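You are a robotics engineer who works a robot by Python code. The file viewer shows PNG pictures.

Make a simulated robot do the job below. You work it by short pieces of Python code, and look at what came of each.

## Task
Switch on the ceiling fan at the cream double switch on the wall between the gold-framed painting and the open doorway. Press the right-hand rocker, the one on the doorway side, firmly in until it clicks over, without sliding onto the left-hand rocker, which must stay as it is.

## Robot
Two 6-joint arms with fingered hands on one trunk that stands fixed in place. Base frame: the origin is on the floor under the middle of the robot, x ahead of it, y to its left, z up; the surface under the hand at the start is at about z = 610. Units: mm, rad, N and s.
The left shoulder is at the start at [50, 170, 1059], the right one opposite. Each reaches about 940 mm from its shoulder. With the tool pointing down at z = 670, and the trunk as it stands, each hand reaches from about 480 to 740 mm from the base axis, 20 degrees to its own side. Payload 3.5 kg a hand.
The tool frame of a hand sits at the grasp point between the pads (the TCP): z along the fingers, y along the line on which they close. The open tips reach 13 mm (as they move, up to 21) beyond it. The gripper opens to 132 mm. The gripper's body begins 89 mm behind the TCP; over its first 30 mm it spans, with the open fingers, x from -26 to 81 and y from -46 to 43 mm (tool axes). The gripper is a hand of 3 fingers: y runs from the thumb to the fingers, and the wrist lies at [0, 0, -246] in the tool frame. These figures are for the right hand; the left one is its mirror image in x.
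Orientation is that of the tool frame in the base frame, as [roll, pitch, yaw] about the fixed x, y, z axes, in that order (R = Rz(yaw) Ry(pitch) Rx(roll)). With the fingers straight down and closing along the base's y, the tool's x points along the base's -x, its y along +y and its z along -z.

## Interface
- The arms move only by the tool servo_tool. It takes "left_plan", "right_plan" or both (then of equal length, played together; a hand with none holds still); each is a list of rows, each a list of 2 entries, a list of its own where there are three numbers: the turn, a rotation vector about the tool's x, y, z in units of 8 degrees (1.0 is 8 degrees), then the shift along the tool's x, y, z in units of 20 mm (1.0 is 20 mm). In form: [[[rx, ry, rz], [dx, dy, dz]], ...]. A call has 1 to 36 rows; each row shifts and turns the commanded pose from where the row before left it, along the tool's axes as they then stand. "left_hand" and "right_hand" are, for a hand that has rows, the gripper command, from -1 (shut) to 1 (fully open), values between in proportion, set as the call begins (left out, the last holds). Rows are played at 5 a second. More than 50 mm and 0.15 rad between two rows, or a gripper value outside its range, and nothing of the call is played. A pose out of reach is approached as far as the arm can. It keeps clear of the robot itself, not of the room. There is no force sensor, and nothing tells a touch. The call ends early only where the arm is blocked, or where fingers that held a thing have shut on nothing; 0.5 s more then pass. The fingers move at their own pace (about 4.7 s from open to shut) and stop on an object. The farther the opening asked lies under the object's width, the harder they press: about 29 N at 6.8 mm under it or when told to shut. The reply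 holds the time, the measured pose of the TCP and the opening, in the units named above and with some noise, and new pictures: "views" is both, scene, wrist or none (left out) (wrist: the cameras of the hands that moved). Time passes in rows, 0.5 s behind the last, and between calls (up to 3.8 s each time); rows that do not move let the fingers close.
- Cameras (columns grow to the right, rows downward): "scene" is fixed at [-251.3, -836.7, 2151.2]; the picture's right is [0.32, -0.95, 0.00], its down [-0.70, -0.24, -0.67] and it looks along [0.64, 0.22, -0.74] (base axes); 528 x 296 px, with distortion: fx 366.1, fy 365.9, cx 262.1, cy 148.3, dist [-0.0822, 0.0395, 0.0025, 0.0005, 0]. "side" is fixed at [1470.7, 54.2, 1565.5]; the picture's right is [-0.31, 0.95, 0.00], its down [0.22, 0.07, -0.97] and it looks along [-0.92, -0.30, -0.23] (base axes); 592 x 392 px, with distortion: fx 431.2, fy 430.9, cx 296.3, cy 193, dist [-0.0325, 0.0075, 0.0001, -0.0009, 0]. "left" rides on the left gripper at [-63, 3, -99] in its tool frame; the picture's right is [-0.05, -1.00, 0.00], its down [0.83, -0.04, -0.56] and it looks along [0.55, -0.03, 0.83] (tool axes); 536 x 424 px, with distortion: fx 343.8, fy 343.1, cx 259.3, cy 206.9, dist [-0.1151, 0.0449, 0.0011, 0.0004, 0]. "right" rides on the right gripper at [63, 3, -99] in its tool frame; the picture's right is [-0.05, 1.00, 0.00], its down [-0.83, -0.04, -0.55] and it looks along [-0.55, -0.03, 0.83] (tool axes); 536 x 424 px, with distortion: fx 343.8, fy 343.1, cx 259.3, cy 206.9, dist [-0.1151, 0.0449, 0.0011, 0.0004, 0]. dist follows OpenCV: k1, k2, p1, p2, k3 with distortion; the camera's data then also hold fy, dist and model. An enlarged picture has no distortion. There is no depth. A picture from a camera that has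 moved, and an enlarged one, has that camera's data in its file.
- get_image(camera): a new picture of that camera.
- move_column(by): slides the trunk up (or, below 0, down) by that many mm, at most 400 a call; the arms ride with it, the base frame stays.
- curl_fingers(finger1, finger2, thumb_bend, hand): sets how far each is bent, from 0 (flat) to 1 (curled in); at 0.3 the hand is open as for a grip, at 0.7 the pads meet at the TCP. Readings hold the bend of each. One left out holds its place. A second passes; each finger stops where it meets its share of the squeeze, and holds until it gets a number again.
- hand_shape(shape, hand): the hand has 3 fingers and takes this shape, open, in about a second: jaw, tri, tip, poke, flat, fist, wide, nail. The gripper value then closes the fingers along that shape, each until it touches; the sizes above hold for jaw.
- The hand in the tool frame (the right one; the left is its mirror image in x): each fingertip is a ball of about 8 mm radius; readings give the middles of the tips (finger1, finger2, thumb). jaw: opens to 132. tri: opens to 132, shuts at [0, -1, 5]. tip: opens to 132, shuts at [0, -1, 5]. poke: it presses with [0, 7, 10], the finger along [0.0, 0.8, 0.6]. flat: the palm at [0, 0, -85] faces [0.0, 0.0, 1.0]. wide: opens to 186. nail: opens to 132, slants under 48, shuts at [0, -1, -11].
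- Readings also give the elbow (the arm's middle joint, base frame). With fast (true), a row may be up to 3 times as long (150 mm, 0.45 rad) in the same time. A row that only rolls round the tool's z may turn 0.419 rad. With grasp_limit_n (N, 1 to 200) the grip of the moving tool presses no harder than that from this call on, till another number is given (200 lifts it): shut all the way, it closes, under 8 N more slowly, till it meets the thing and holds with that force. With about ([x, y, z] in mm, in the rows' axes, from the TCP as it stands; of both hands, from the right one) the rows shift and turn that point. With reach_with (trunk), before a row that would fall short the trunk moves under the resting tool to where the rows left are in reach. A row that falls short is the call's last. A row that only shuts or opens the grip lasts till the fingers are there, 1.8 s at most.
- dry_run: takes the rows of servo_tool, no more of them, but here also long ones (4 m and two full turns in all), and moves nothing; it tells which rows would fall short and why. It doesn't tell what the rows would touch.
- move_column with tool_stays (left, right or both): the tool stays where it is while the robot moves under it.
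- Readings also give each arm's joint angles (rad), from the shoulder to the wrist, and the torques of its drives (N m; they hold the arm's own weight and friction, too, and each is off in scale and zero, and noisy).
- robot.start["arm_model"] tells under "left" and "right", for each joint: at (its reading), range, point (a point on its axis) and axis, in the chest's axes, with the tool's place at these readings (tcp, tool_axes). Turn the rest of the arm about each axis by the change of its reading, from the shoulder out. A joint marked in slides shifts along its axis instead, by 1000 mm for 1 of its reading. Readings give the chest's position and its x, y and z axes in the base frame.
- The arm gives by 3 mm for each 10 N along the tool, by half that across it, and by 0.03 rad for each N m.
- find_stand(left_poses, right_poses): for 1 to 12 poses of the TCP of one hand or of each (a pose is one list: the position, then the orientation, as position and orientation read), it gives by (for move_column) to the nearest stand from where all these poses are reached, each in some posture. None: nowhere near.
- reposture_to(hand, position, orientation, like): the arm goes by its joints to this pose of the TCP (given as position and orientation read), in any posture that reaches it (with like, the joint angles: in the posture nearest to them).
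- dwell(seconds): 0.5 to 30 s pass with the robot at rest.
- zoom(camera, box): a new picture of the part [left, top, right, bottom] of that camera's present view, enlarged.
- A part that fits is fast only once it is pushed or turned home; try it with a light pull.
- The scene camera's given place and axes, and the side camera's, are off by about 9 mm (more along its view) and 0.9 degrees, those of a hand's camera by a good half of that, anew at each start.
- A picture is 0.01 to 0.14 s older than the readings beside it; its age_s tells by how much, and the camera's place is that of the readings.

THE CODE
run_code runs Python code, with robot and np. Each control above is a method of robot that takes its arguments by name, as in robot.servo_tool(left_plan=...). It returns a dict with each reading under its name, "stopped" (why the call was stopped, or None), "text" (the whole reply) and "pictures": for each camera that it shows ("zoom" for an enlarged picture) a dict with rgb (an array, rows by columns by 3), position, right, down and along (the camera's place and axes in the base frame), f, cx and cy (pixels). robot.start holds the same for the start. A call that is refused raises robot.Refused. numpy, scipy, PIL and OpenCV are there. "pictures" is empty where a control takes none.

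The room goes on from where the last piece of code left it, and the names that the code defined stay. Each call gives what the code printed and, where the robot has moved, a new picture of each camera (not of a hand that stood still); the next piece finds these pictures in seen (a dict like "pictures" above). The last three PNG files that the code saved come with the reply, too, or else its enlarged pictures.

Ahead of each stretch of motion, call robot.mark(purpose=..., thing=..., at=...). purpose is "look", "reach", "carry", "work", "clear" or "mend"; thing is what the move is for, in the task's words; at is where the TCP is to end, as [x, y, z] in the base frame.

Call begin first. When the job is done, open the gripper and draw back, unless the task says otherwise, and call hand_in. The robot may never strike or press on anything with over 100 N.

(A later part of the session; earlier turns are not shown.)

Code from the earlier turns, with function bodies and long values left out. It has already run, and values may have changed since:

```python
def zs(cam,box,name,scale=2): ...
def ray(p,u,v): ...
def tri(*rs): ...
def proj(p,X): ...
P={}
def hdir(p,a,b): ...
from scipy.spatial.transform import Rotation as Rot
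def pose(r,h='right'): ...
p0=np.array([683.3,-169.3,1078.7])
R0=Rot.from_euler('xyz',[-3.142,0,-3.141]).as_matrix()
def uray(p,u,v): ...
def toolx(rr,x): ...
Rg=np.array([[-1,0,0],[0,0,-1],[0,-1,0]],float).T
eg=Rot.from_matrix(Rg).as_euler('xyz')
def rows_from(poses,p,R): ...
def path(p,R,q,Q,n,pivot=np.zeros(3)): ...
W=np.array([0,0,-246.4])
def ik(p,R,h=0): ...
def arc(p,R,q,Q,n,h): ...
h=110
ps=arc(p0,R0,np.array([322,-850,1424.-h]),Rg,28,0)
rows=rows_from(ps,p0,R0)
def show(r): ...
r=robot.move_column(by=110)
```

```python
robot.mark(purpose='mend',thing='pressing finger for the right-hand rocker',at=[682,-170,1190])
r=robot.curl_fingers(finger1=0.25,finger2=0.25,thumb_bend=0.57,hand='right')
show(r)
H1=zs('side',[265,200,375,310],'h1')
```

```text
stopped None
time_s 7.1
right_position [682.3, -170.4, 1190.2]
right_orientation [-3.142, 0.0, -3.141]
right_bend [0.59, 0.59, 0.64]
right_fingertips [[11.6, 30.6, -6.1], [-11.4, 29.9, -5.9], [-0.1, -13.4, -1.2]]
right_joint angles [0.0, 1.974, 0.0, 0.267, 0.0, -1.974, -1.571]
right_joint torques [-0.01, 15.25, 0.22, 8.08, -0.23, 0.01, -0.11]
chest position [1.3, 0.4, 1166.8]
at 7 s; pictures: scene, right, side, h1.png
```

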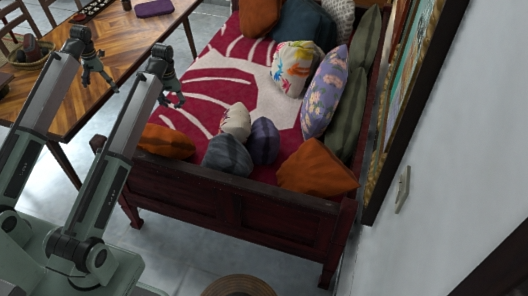

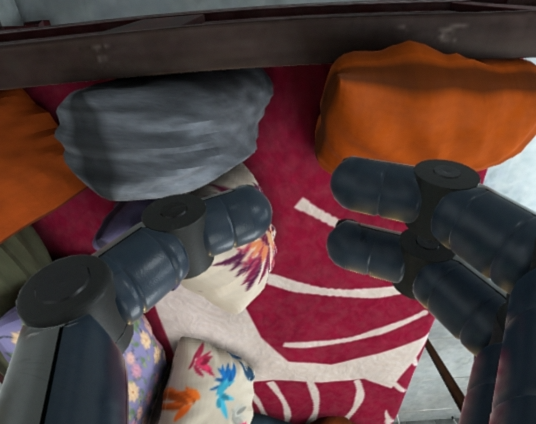

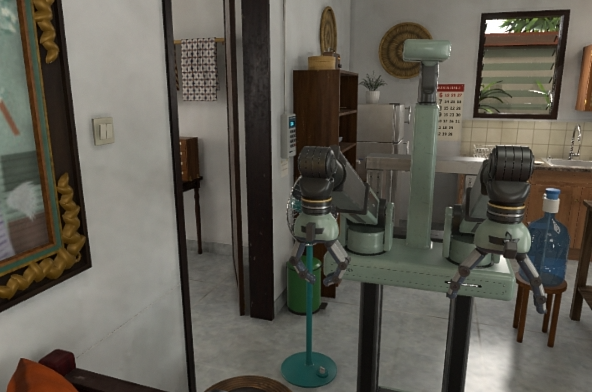

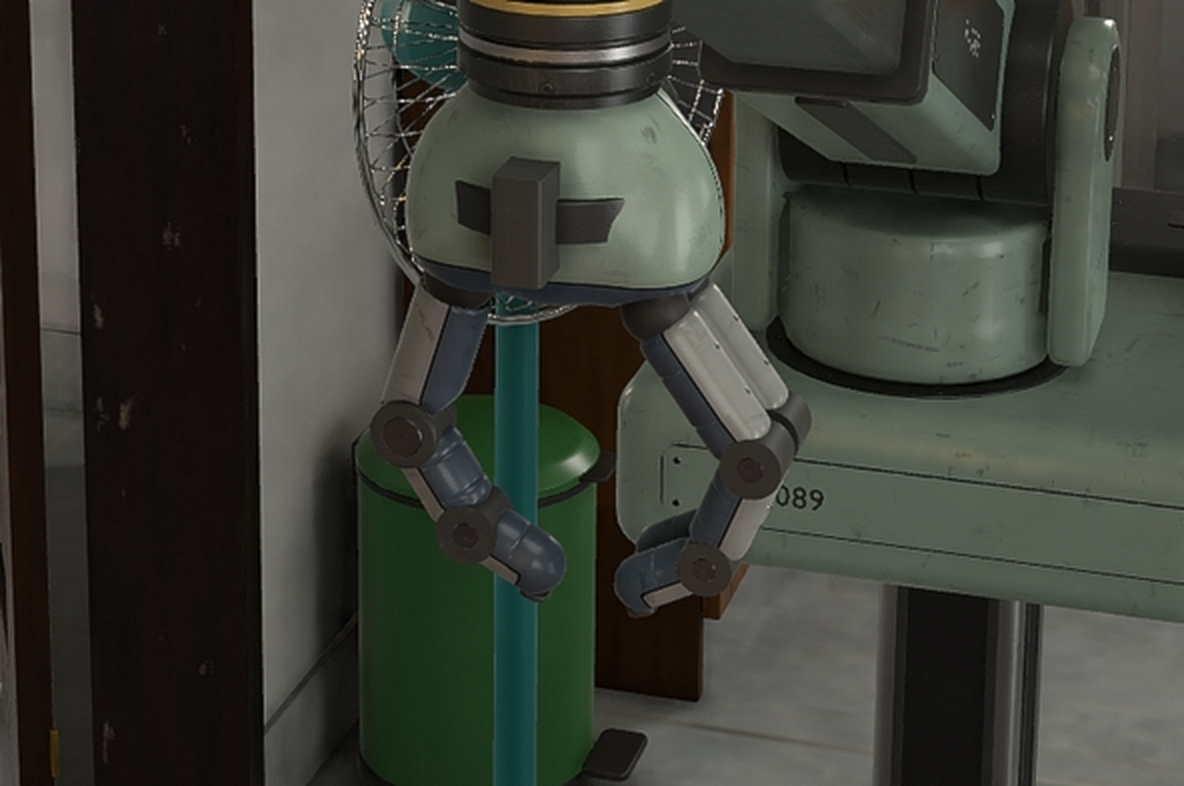

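```python
p,R=pose(r)
goal=np.array([322,-860,1426.])
ps=arc(p,R,goal,Rg,28,108)
rows=rows_from(ps,p,R)
d=robot.dry_run(right_plan=rows)['text']; print(d)
if d.startswith('every row'):
    robot.mark(purpose='reach',thing='right-hand rocker of the cream double switch',at=goal.tolist())
    r=robot.servo_tool(right_plan=rows)
    show(r)
```

```text
every row is in reach
right fingertips at the last pose, as now bent (base frame): [[310.0, -853.0, 1396.0], [334.0, -853.0, 1396.0], [322.0, -858.0, 1440.0]]
stopped None
time_s 13.4
right_position [319.9, -858.7, 1425.9]
right_orientation [-1.571, 0.003, 3.14]
right_bend [0.26, 0.26, 0.57]
right_fingertips [[12.3, 78.8, 3.4], [-11.1, 78.6, 2.8], [0.5, -30.5, 3.3]]
right_joint angles [1.021, 2.035, 0.0, 0.161, -0.942, -0.705, -2.332]
right_joint torques [0.31, 12.89, -0.09, 9.09, -0.78, 0.73, 0.0]
chest position [-0.1, -0.0, 1167.6]
at 13 s; pictures: scene, right, side
```

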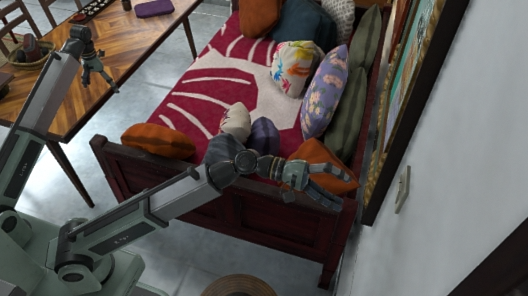

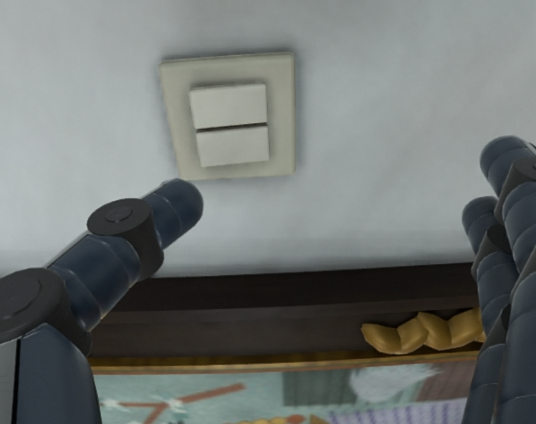

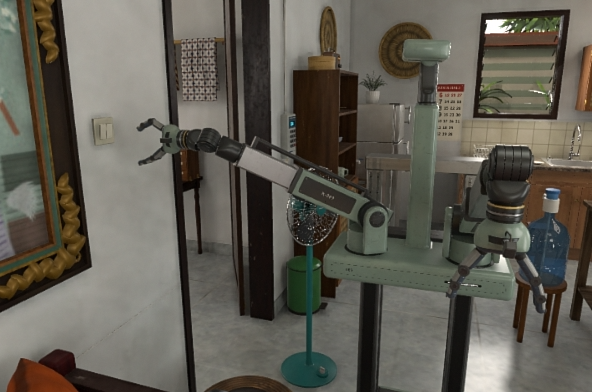

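```python
r1=r
W1=zs('right',[140,35,320,215],'w1')
S2=zs('side',[85,105,180,170],'s2')
C2=zs('scene',[300,150,425,220],'c2')
p,R=pose(r)
for t in r['right_fingertips']:
    X=p+R@np.array(t); print(X,proj(W1,X),proj(S2,X),proj(C2,X))
for k in P: print(k,proj(W1,P[k]))
```

```text
[ 307.831 -862.065 1347.063] [1777.95   561.077] [701.357 648.689] [340.43  490.796]
[ 331.231 -861.502 1347.333] [1676.553  836.273] [646.685 660.685] [352.419 430.384]
[ 319.303 -862.005 1456.398] [280.213 766.665] [638.958 246.985] [408.202 249.198]
plateTLback [351.569 662.8  ]
plateTLfront [351.193 680.535]
plateTRfront [252.265 148.643]
plateBRfront [873.952 118.284]
L_TL [443.154 623.956]
L_TR [424.22  474.603]
R_TL [417.556 443.748]
R_TR [395.87  272.475]
R_BR [743.057 249.575]
at 13 s; pictures: w1.png, s2.png, c2.png
```

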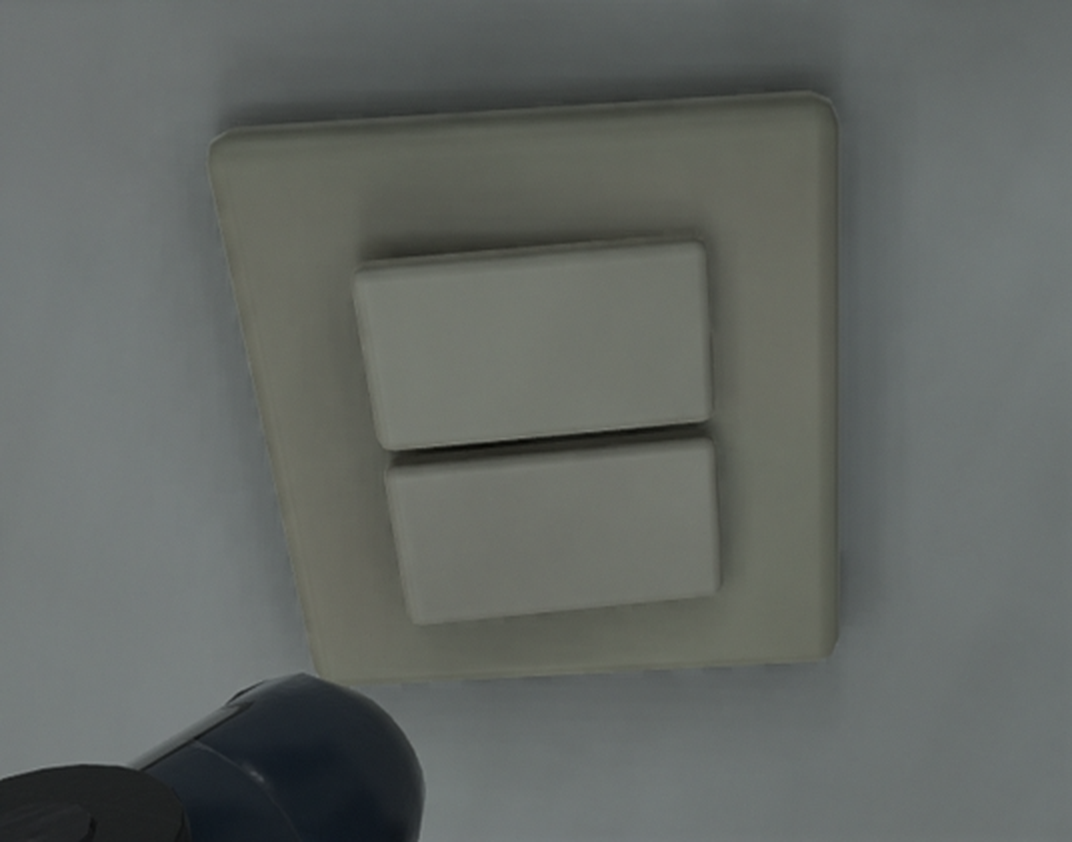

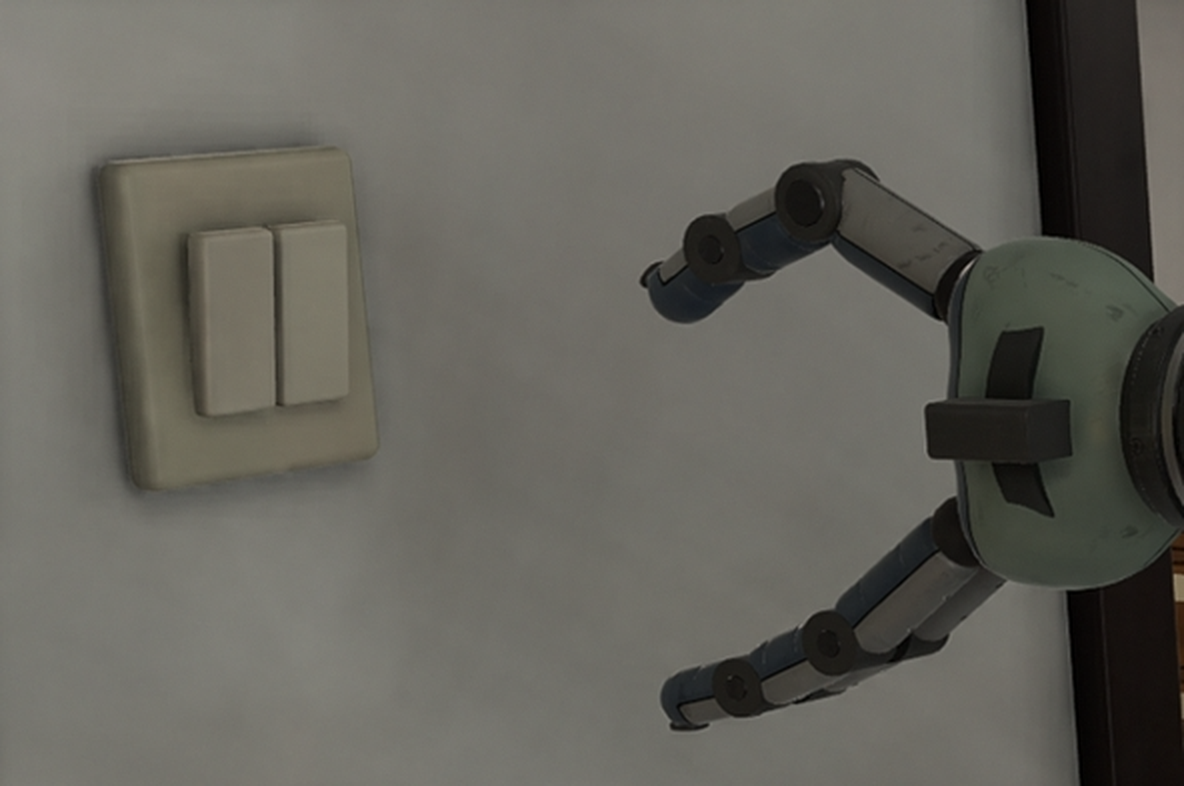

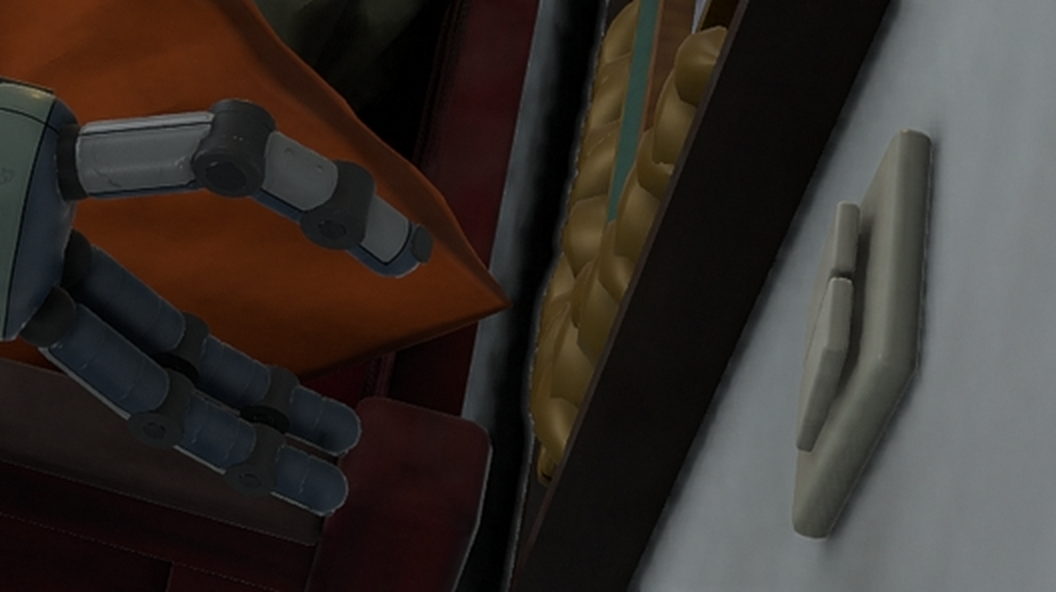

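```python
def corr(p,du,dv):
    q=dict(p); q['cx']=p['cx']+du; q['cy']=p['cy']+dv; return q
S2c=corr(S2,44,40); C2c=corr(C2,-16,-2)
obs={'R_TL':((281,229),(831,281),(388,447)),
'R_TR':((346,224),(824,348),(360,273)),
'R_BR':((348,396),(797,445),(703,246)),
'L_TL':((203,237),(839,205),(416,622)),
'L_TR':((271,231),(832,270),(392,468))}
Q={}
for k,(s,c,w) in obs.items():
    Q[k],e=tri(ray(S2c,*s),ray(C2c,*c))
    print(k,Q[k],e,proj(W1,Q[k]),w,tri(ray(S2c,*s),ray(C2c,*c),ray(W1,*w)))
print(W1['f'],S2['f'],C2['f'])
S3=zs('side',[130,112,165,138],'s3')
C3=zs('scene',[325,162,360,190],'c3')
W2=zs('right',[100,140,240,260],'w2')
X=p+R@np.array(r['right_fingertips'][2]); print(proj(S3,X),proj(C3,X),proj(W2,X),S3['f'],C3['f'],W2['f'])
```

```text
R_TL [ 334.528 -978.913 1470.543] [0.8, 0.8] [374.054 431.06 ] (388, 447) (array([ 335.937, -978.543, 1469.595]), [1.4, 1.1, 1.2])
R_TR [ 310.437 -978.819 1470.386] [0.9, 0.9] [346.969 261.586] (360, 273) (array([ 311.406, -978.659, 1469.582]), [1.3, 1.0, 1.0])
R_BR [ 311.398 -983.666 1423.682] [1.3, 1.3] [687.351 241.599] (703, 246) (array([ 311.926, -983.618, 1422.699]), [1.4, 1.6, 1.2])
L_TL [ 362.971 -978.907 1470.391] [0.9, 0.9] [404.169 607.019] (416, 622) (array([ 364.389, -978.439, 1469.512]), [1.4, 1.3, 1.2])
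L_TR [ 338.556 -978.804 1470.363] [0.9, 0.9] [379.52  457.682] (392, 468) (array([ 339.549, -978.598, 1469.531]), [1.3, 1.1, 1.0])
1541.4 5150.6 3029.8
[250.011 400.142] [664.845 372.433] [561.415 411.276] 12901.0 7709.6 2342.4
at 13 s; pictures: s3.png, c3.png, w2.png
```

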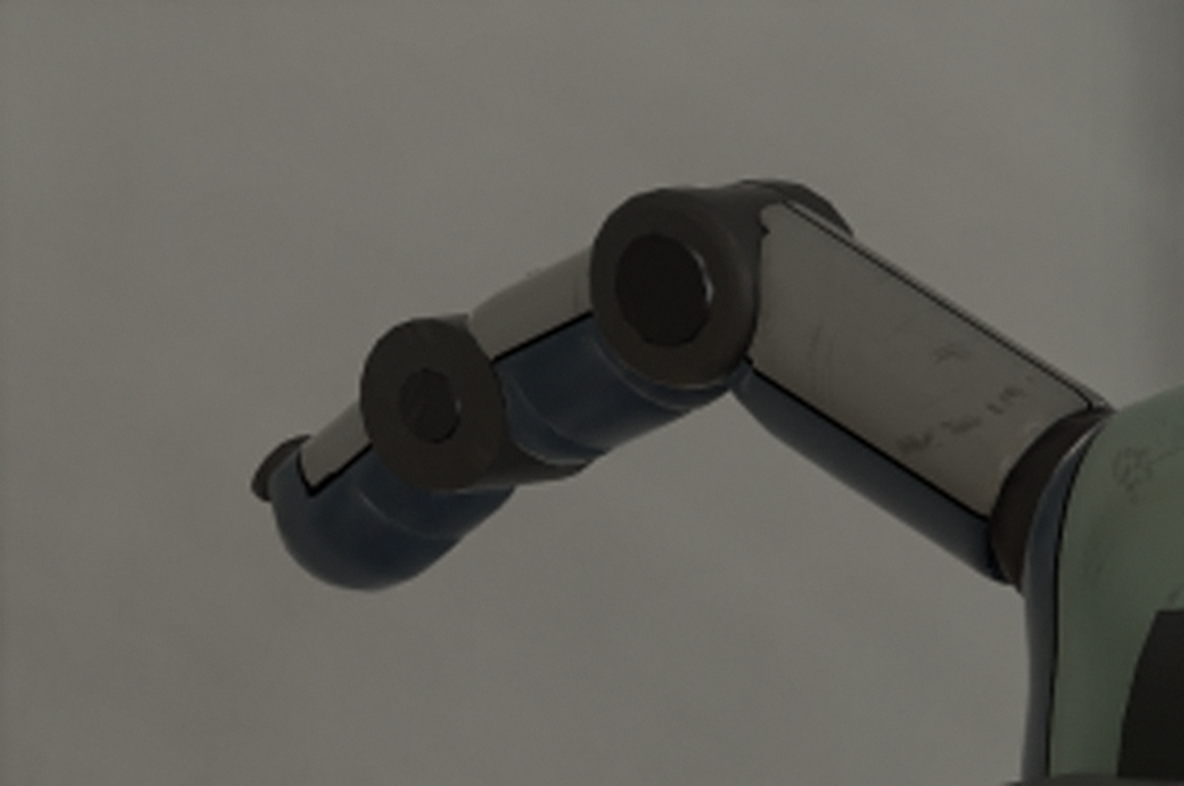

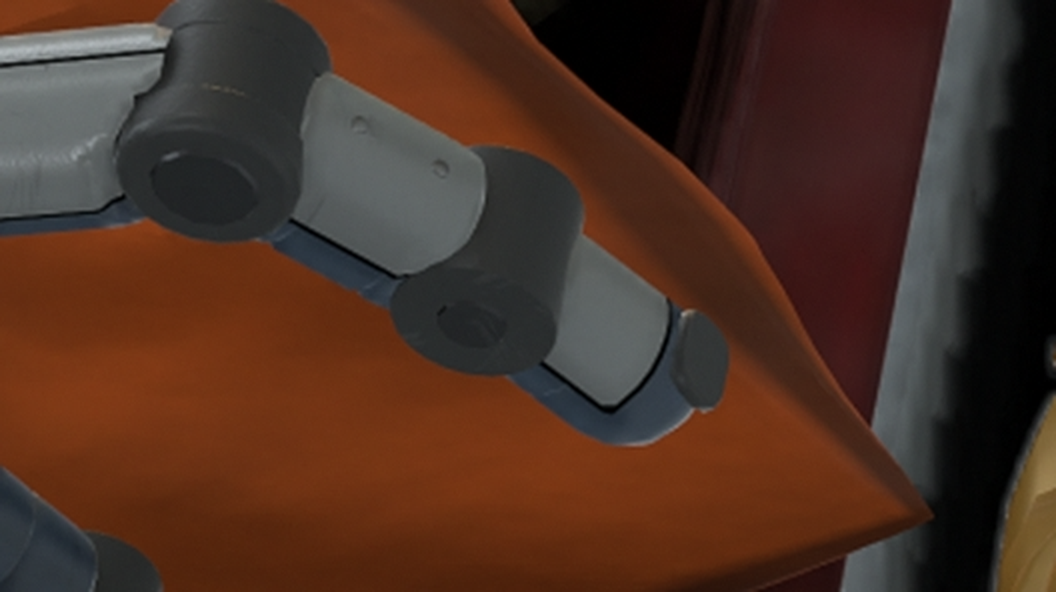

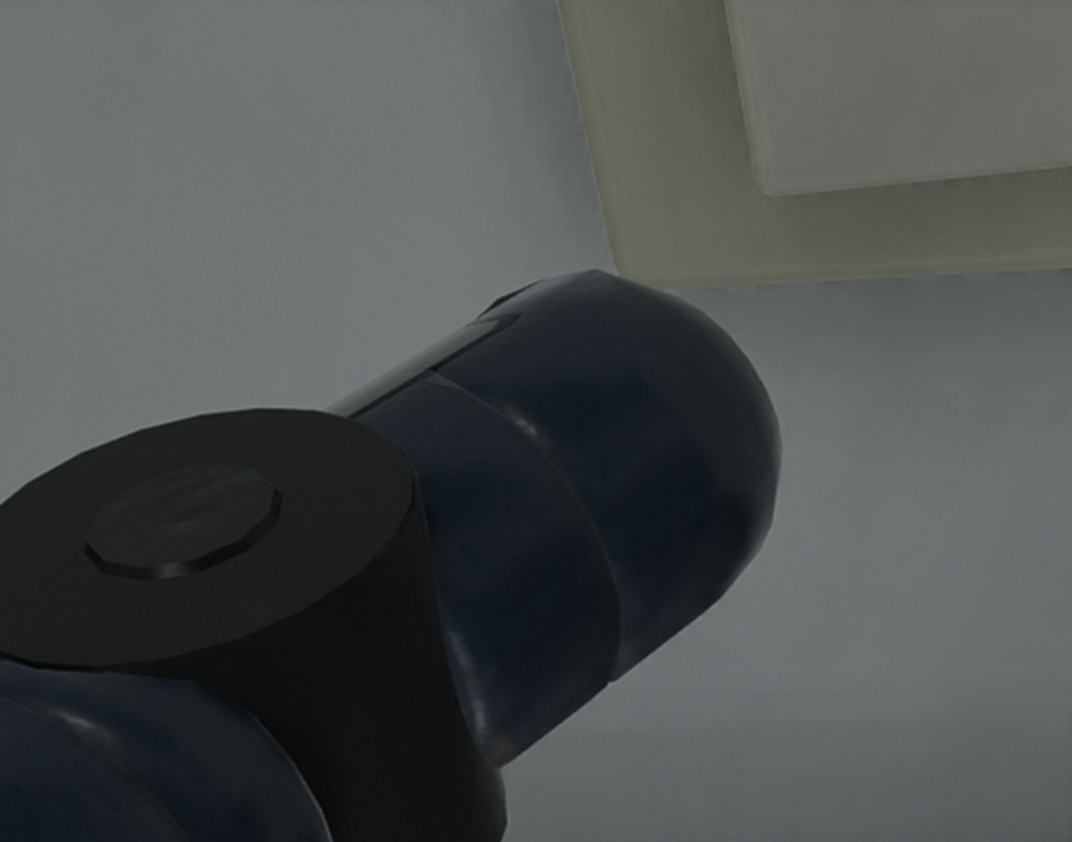

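```python
print('nail',tri(ray(corr(S3,116,97),260,490),ray(corr(C3,-42,-6),724,365)),X)
p,R=pose(r)
goal=np.array([322.3,-956,1431.3])
rows=rows_from(path(p,R,goal,R,8),p,R)
robot.mark(purpose='reach',thing='right-hand rocker of the cream double switch',at=goal.tolist())
r=robot.servo_tool(right_plan=rows); show(r)
W4=zs('right',[60,100,300,290],'w4')
S4=zs('side',[80,110,126,150],'s4')
C4=zs('scene',[380,162,425,216],'c4')
```

```text
nail (array([ 322.664, -872.788, 1457.1  ]), [0.1, 0.1]) [ 319.303 -862.005 1456.398]
stopped None
time_s 16.2
right_position [326.2, -958.2, 1433.1]
right_orientation [-1.571, 0.003, 3.14]
right_bend [0.26, 0.26, 0.57]
right_fingertips [[12.3, 78.8, 3.4], [-11.1, 78.6, 2.8], [0.5, -30.5, 3.3]]
right_joint angles [1.1, 1.984, 0.0, 0.243, -0.906, -0.616, -2.335]
right_joint torques [-0.14, 15.74, 0.37, 8.13, -0.73, 0.59, -0.1]
chest position [0.0, -0.1, 1167.6]
at 16 s; pictures: scene, right, side, w4.png, s4.png, c4.png
```

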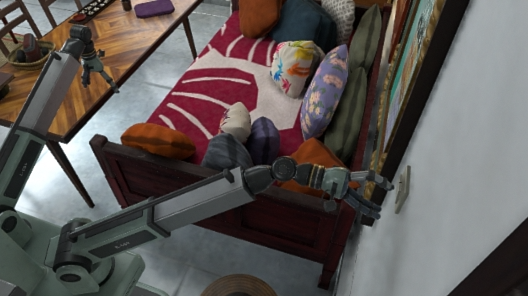

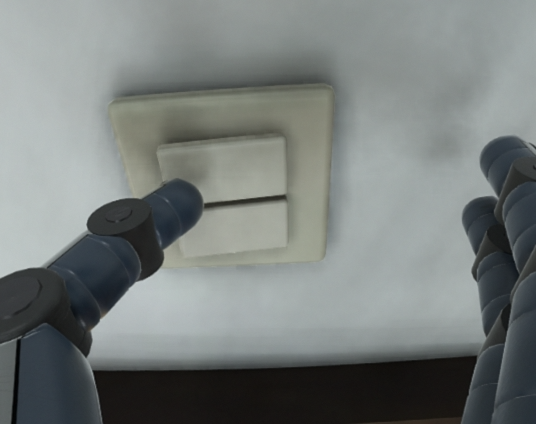

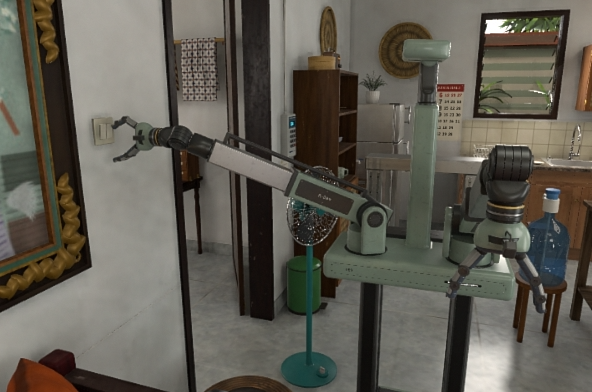

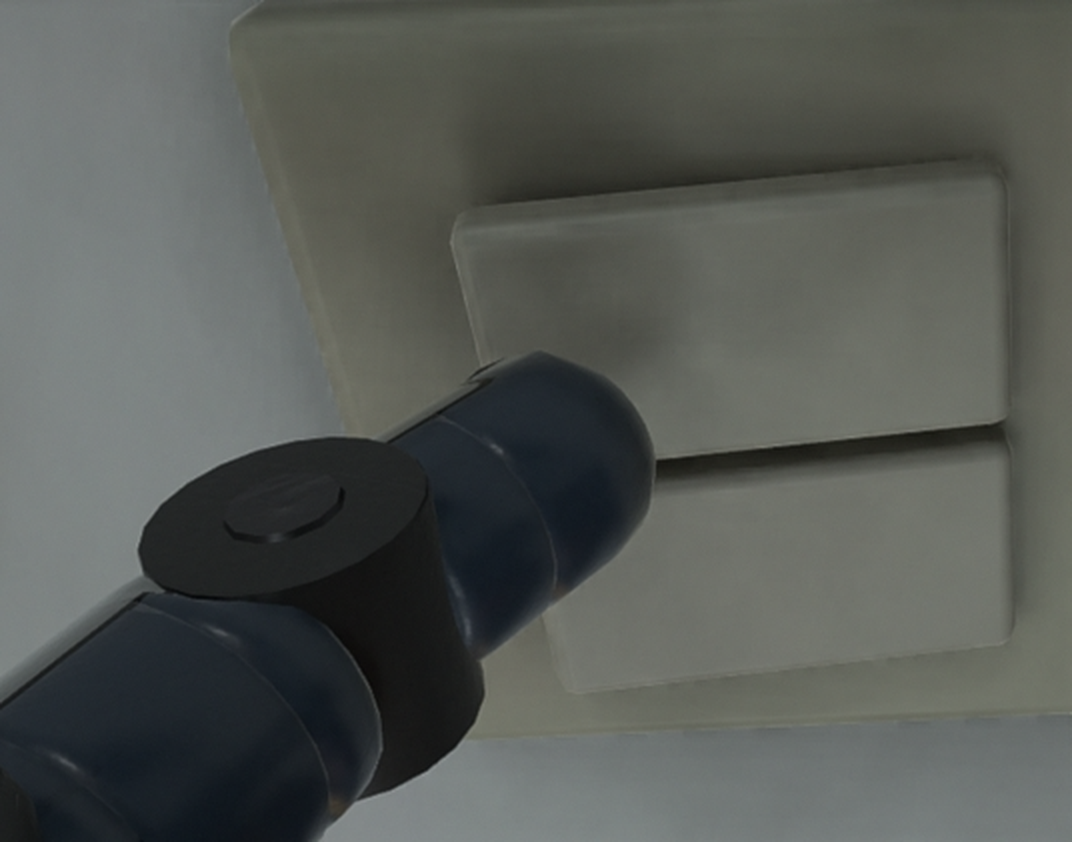

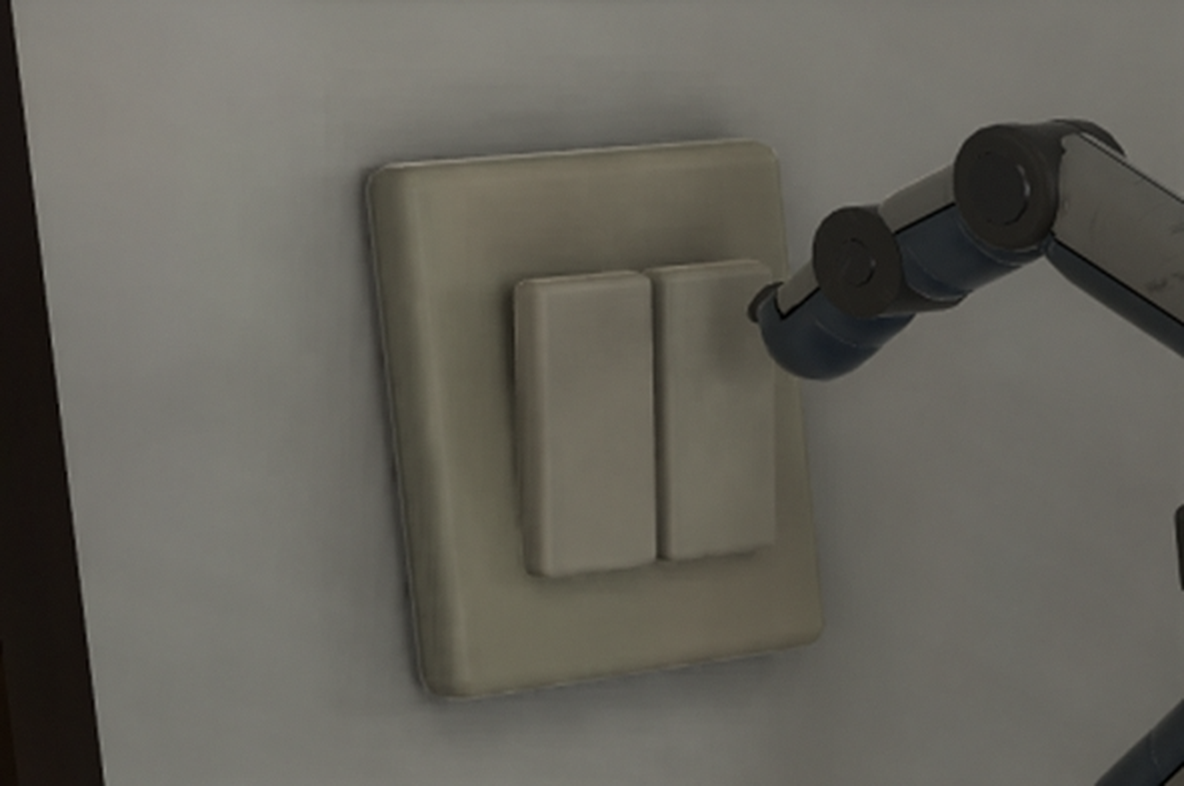

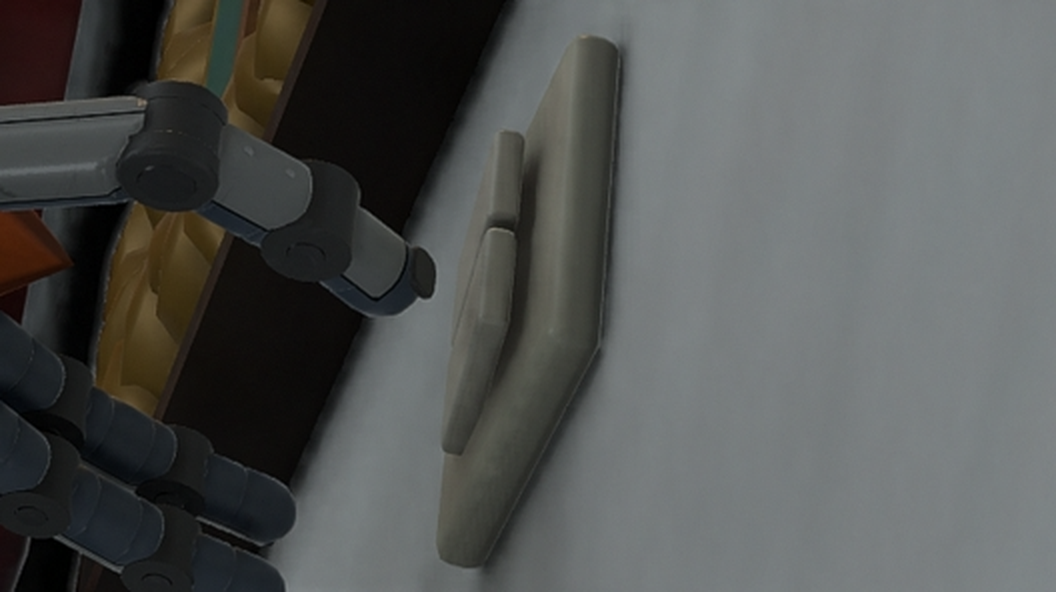

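```python
ball,e=tri(ray(S4,817,322),ray(C4,378,273)); nail,e2=tri(ray(S4,757,314),ray(C4,433,274))
print(ball,e,nail,e2); c=(P['R_TL']+P['R_TR'])/2
print('rel. to top-edge centre',ball-c,nail-c)
p,R=pose(r); print(p+R@np.array(r['right_fingertips'][2]))
for k,w1,w4 in (('R_TR',(360,273),(458,238)),('R_BR',(703,246),(1000,180)),('R_BL',(708,418),(1004,420)),('L_TL',(416,622),(572,690)),('L_BL',(718,592),(1009,640))):
    print(k,tri(ray(W1,*w1),ray(W4,*w4)), proj(W4,Q[k]) if k in Q else '')
```

```text
[ 323.111 -952.041 1454.687] [6.4, 6.4] [ 325.021 -962.813 1456.153] [6.8, 6.8]
rel. to top-edge centre [ 0.695 20.043 -8.225] [ 2.605  9.271 -6.759]
[ 325.603 -961.505 1463.598]
R_TR (array([ 309.314, -966.785, 1465.932]), [0.5, 0.5]) [439.374 191.975]
R_BR (array([ 309.529, -973.039, 1421.712]), [0.1, 0.1]) [972.023 154.633]
R_BL (array([ 333.153, -973.487, 1421.791]), [0.1, 0.1]) 
L_TL (array([ 362.284, -971.877, 1467.025]), [0.4, 0.4]) [549.852 651.016]
L_BL (array([ 361.443, -975.814, 1421.38 ]), [0.1, 0.1])
at 16 s; pictures: none, as the robot has not moved
```

```python
p,R=pose(r)
goal=p+np.array([-1.5,-17,0])
rows=rows_from(path(p,R,goal,R,7),p,R)
robot.mark(purpose='work',thing='right-hand rocker of the cream double switch',at=goal.tolist())
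r=robot.servo_tool(right_plan=rows); show(r)
W5=zs('right',[60,100,300,290],'w5')
S5=zs('side',[80,110,126,150],'s5')
C5=zs('scene',[380,162,425,216],'c5')
```

```text
stopped None
time_s 18.2
right_position [322.1, -972.8, 1431.3]
right_orientation [-1.569, 0.003, 3.14]
right_bend [0.26, 0.26, 0.56]
right_fingertips [[12.3, 78.8, 3.4], [-11.1, 78.6, 2.8], [-0.6, -25.6, -0.2]]
right_joint angles [1.114, 1.974, 0.0, 0.253, -0.901, -0.6, -2.335]
right_joint torques [0.72, 15.79, -0.12, 11.26, -0.74, 0.78, -0.01]
chest position [0.0, 0.3, 1167.5]
at 20 s; pictures: scene, right, side, w5.png, s5.png, c5.png
```

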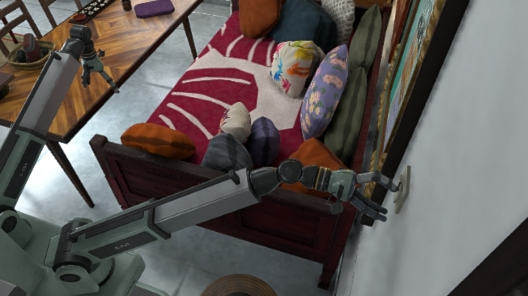

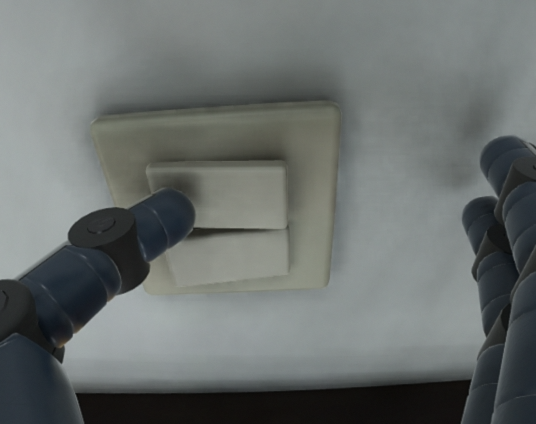

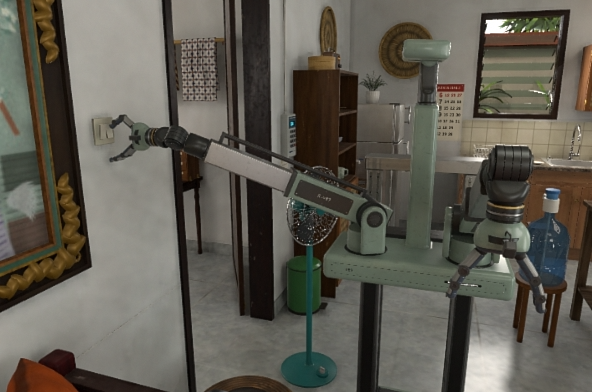

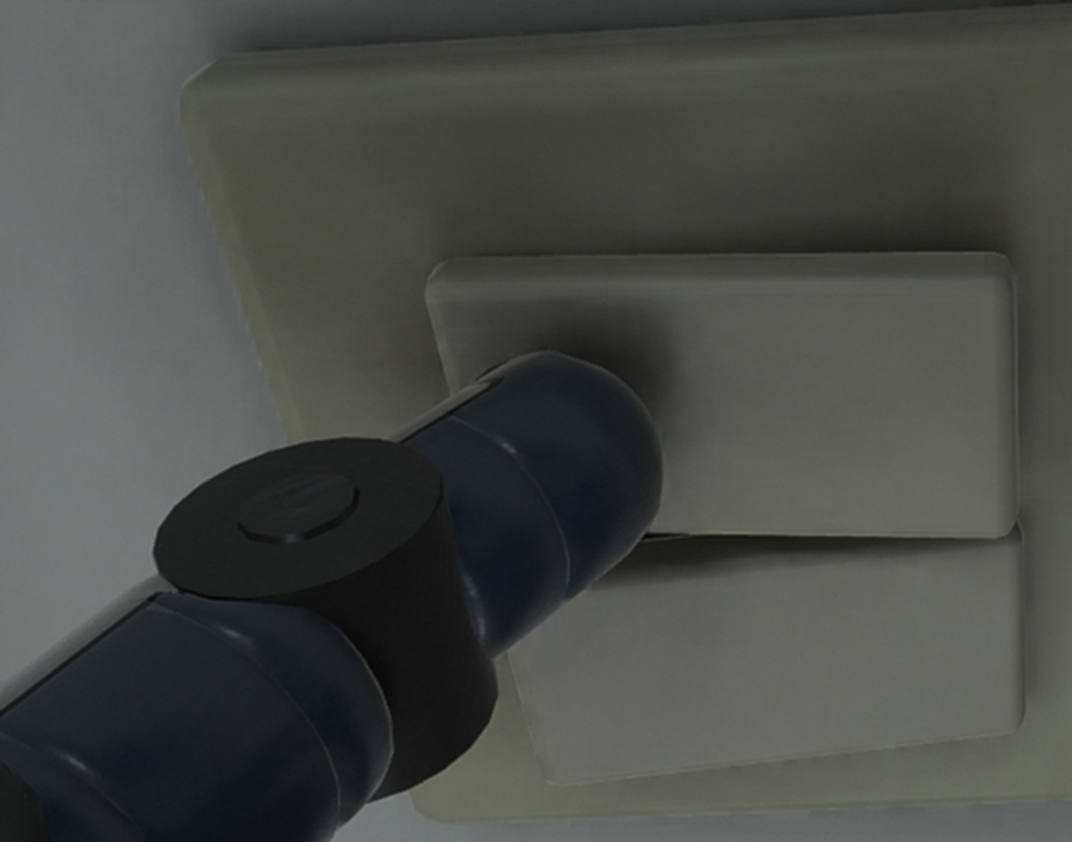

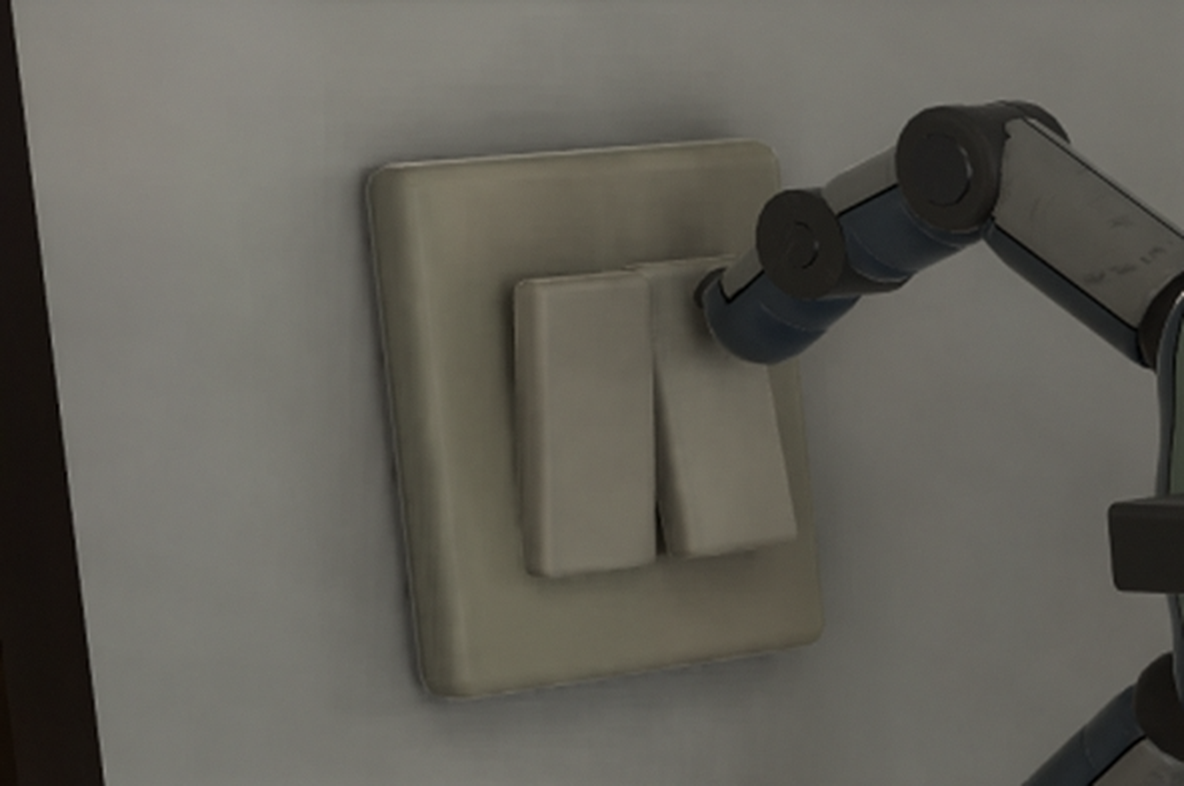

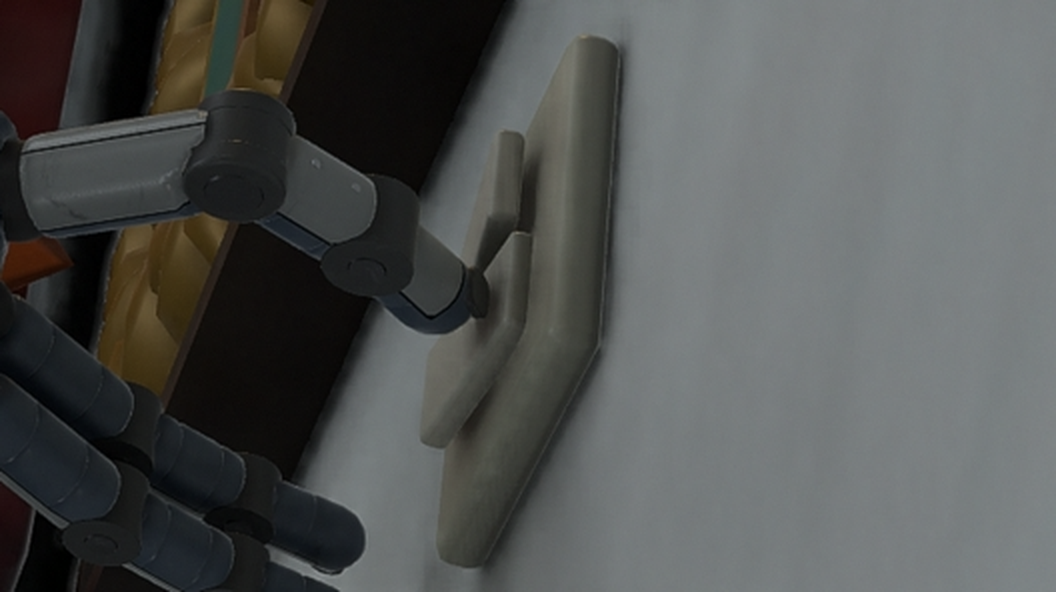

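```python
p,R=pose(r)
goal=p+np.array([0,160,0])
rows=rows_from(path(p,R,goal,R,9),p,R)
robot.mark(purpose='clear',thing='right-hand rocker of the cream double switch',at=goal.tolist())
r=robot.servo_tool(right_plan=rows); show(r)
if r['stopped'] is None:
    r=robot.hand_shape(shape='jaw',hand='right'); show(r)
S6=zs('side',[80,110,126,150],'s6')
C6=zs('scene',[380,162,425,216],'c6')
```

```text
stopped None
time_s 23.6
right_position [322.2, -812.1, 1430.7]
right_orientation [-1.571, 0.003, 3.14]
right_bend [0.26, 0.26, 0.47]
right_fingertips [[12.3, 78.8, 3.4], [-11.1, 78.6, 2.8], [0.1, -31.3, -2.7]]
right_joint angles [0.967, 2.072, 0.0, 0.129, -0.963, -0.764, -2.337]
right_joint torques [-0.5, 12.81, -0.09, 9.97, -0.84, 0.6, -0.12]
chest position [-0.1, 0.1, 1167.6]
stopped None
time_s 24.8
right_position [322.1, -812.3, 1430.6]
right_orientation [-1.571, 0.003, 3.14]
right_bend [0.3, 0.3, 0.31]
right_fingertips [[12.3, 73.7, 5.2], [-11.9, 73.0, 5.6], [-0.4, -71.6, 5.0]]
right_joint angles [0.967, 2.072, 0.0, 0.129, -0.963, -0.764, -2.335]
right_joint torques [-0.18, 12.35, 0.27, 10.09, -0.78, 0.71, -0.1]
chest position [-0.1, 0.1, 1167.6]
at 26 s; pictures: scene, right, side, s6.png, c6.png
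```

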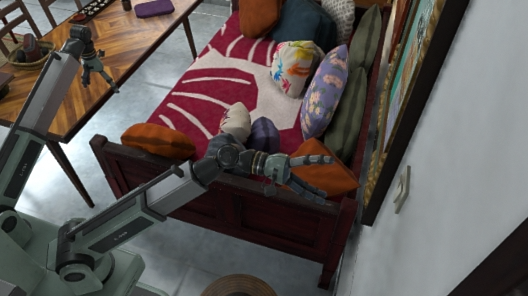

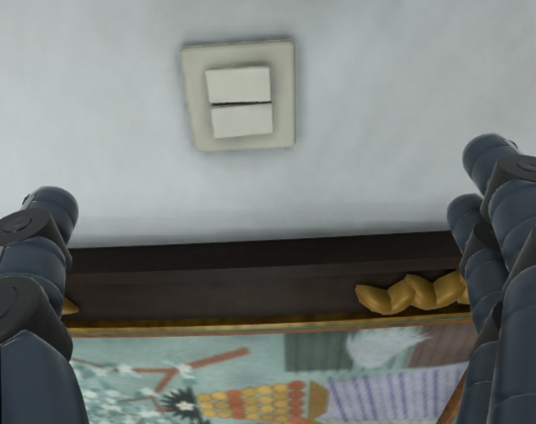

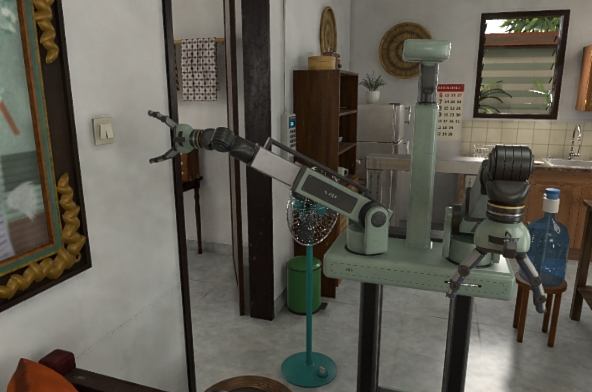

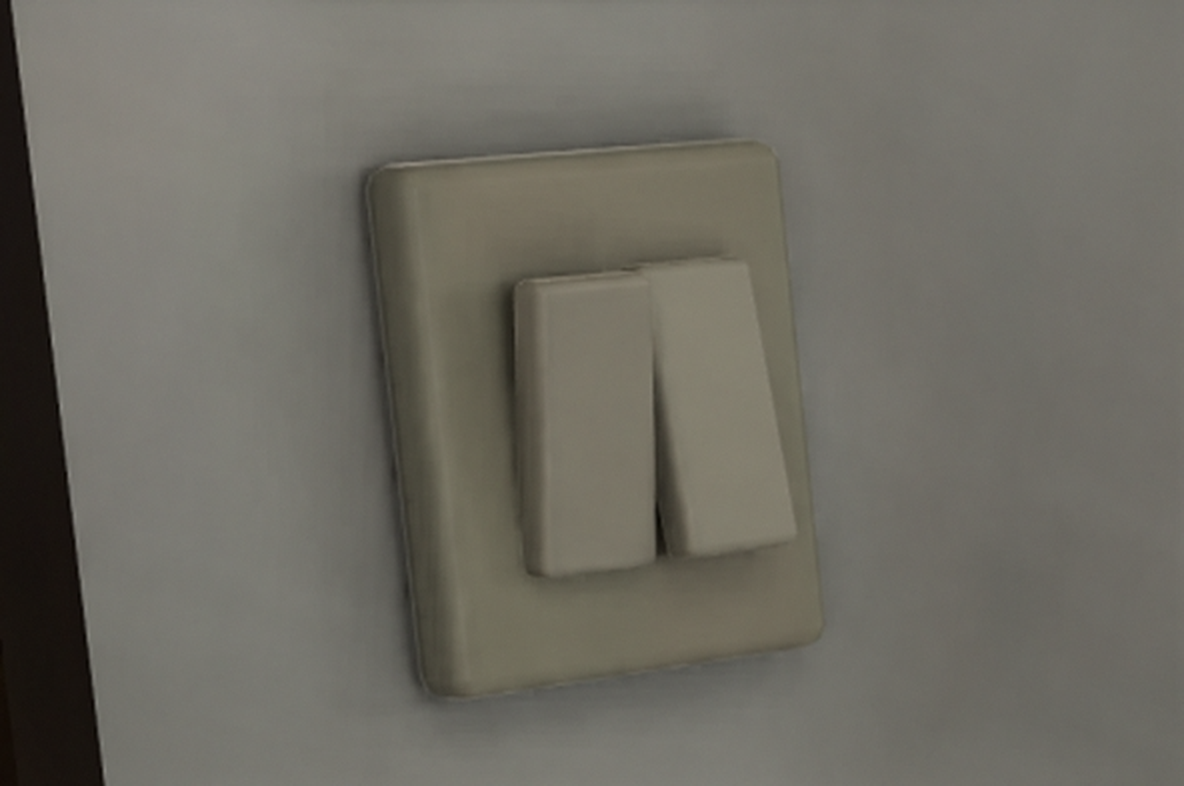

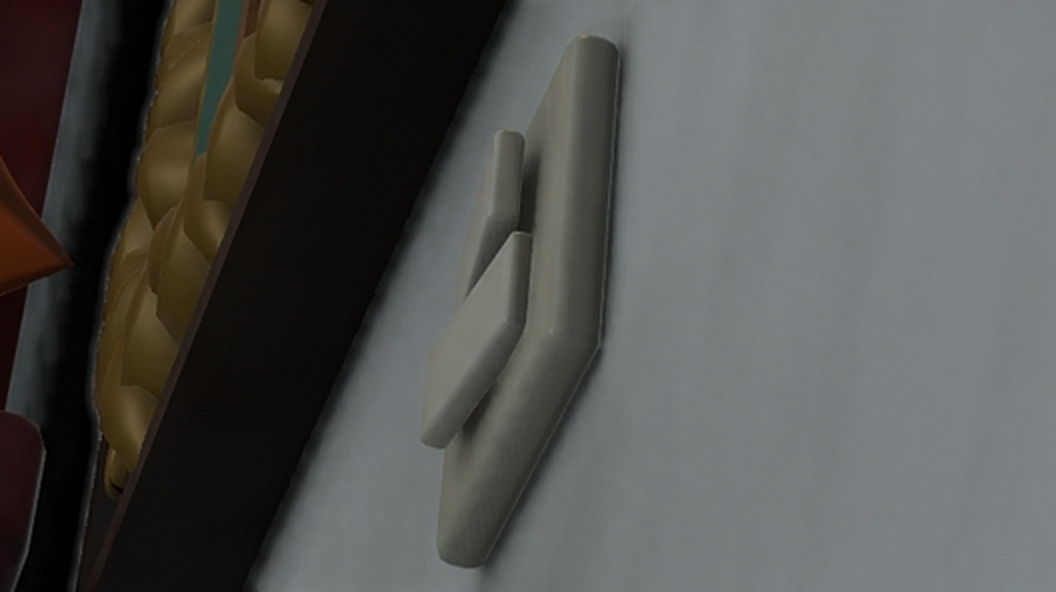

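Request:
hand_in()

```text
Handed in.
```

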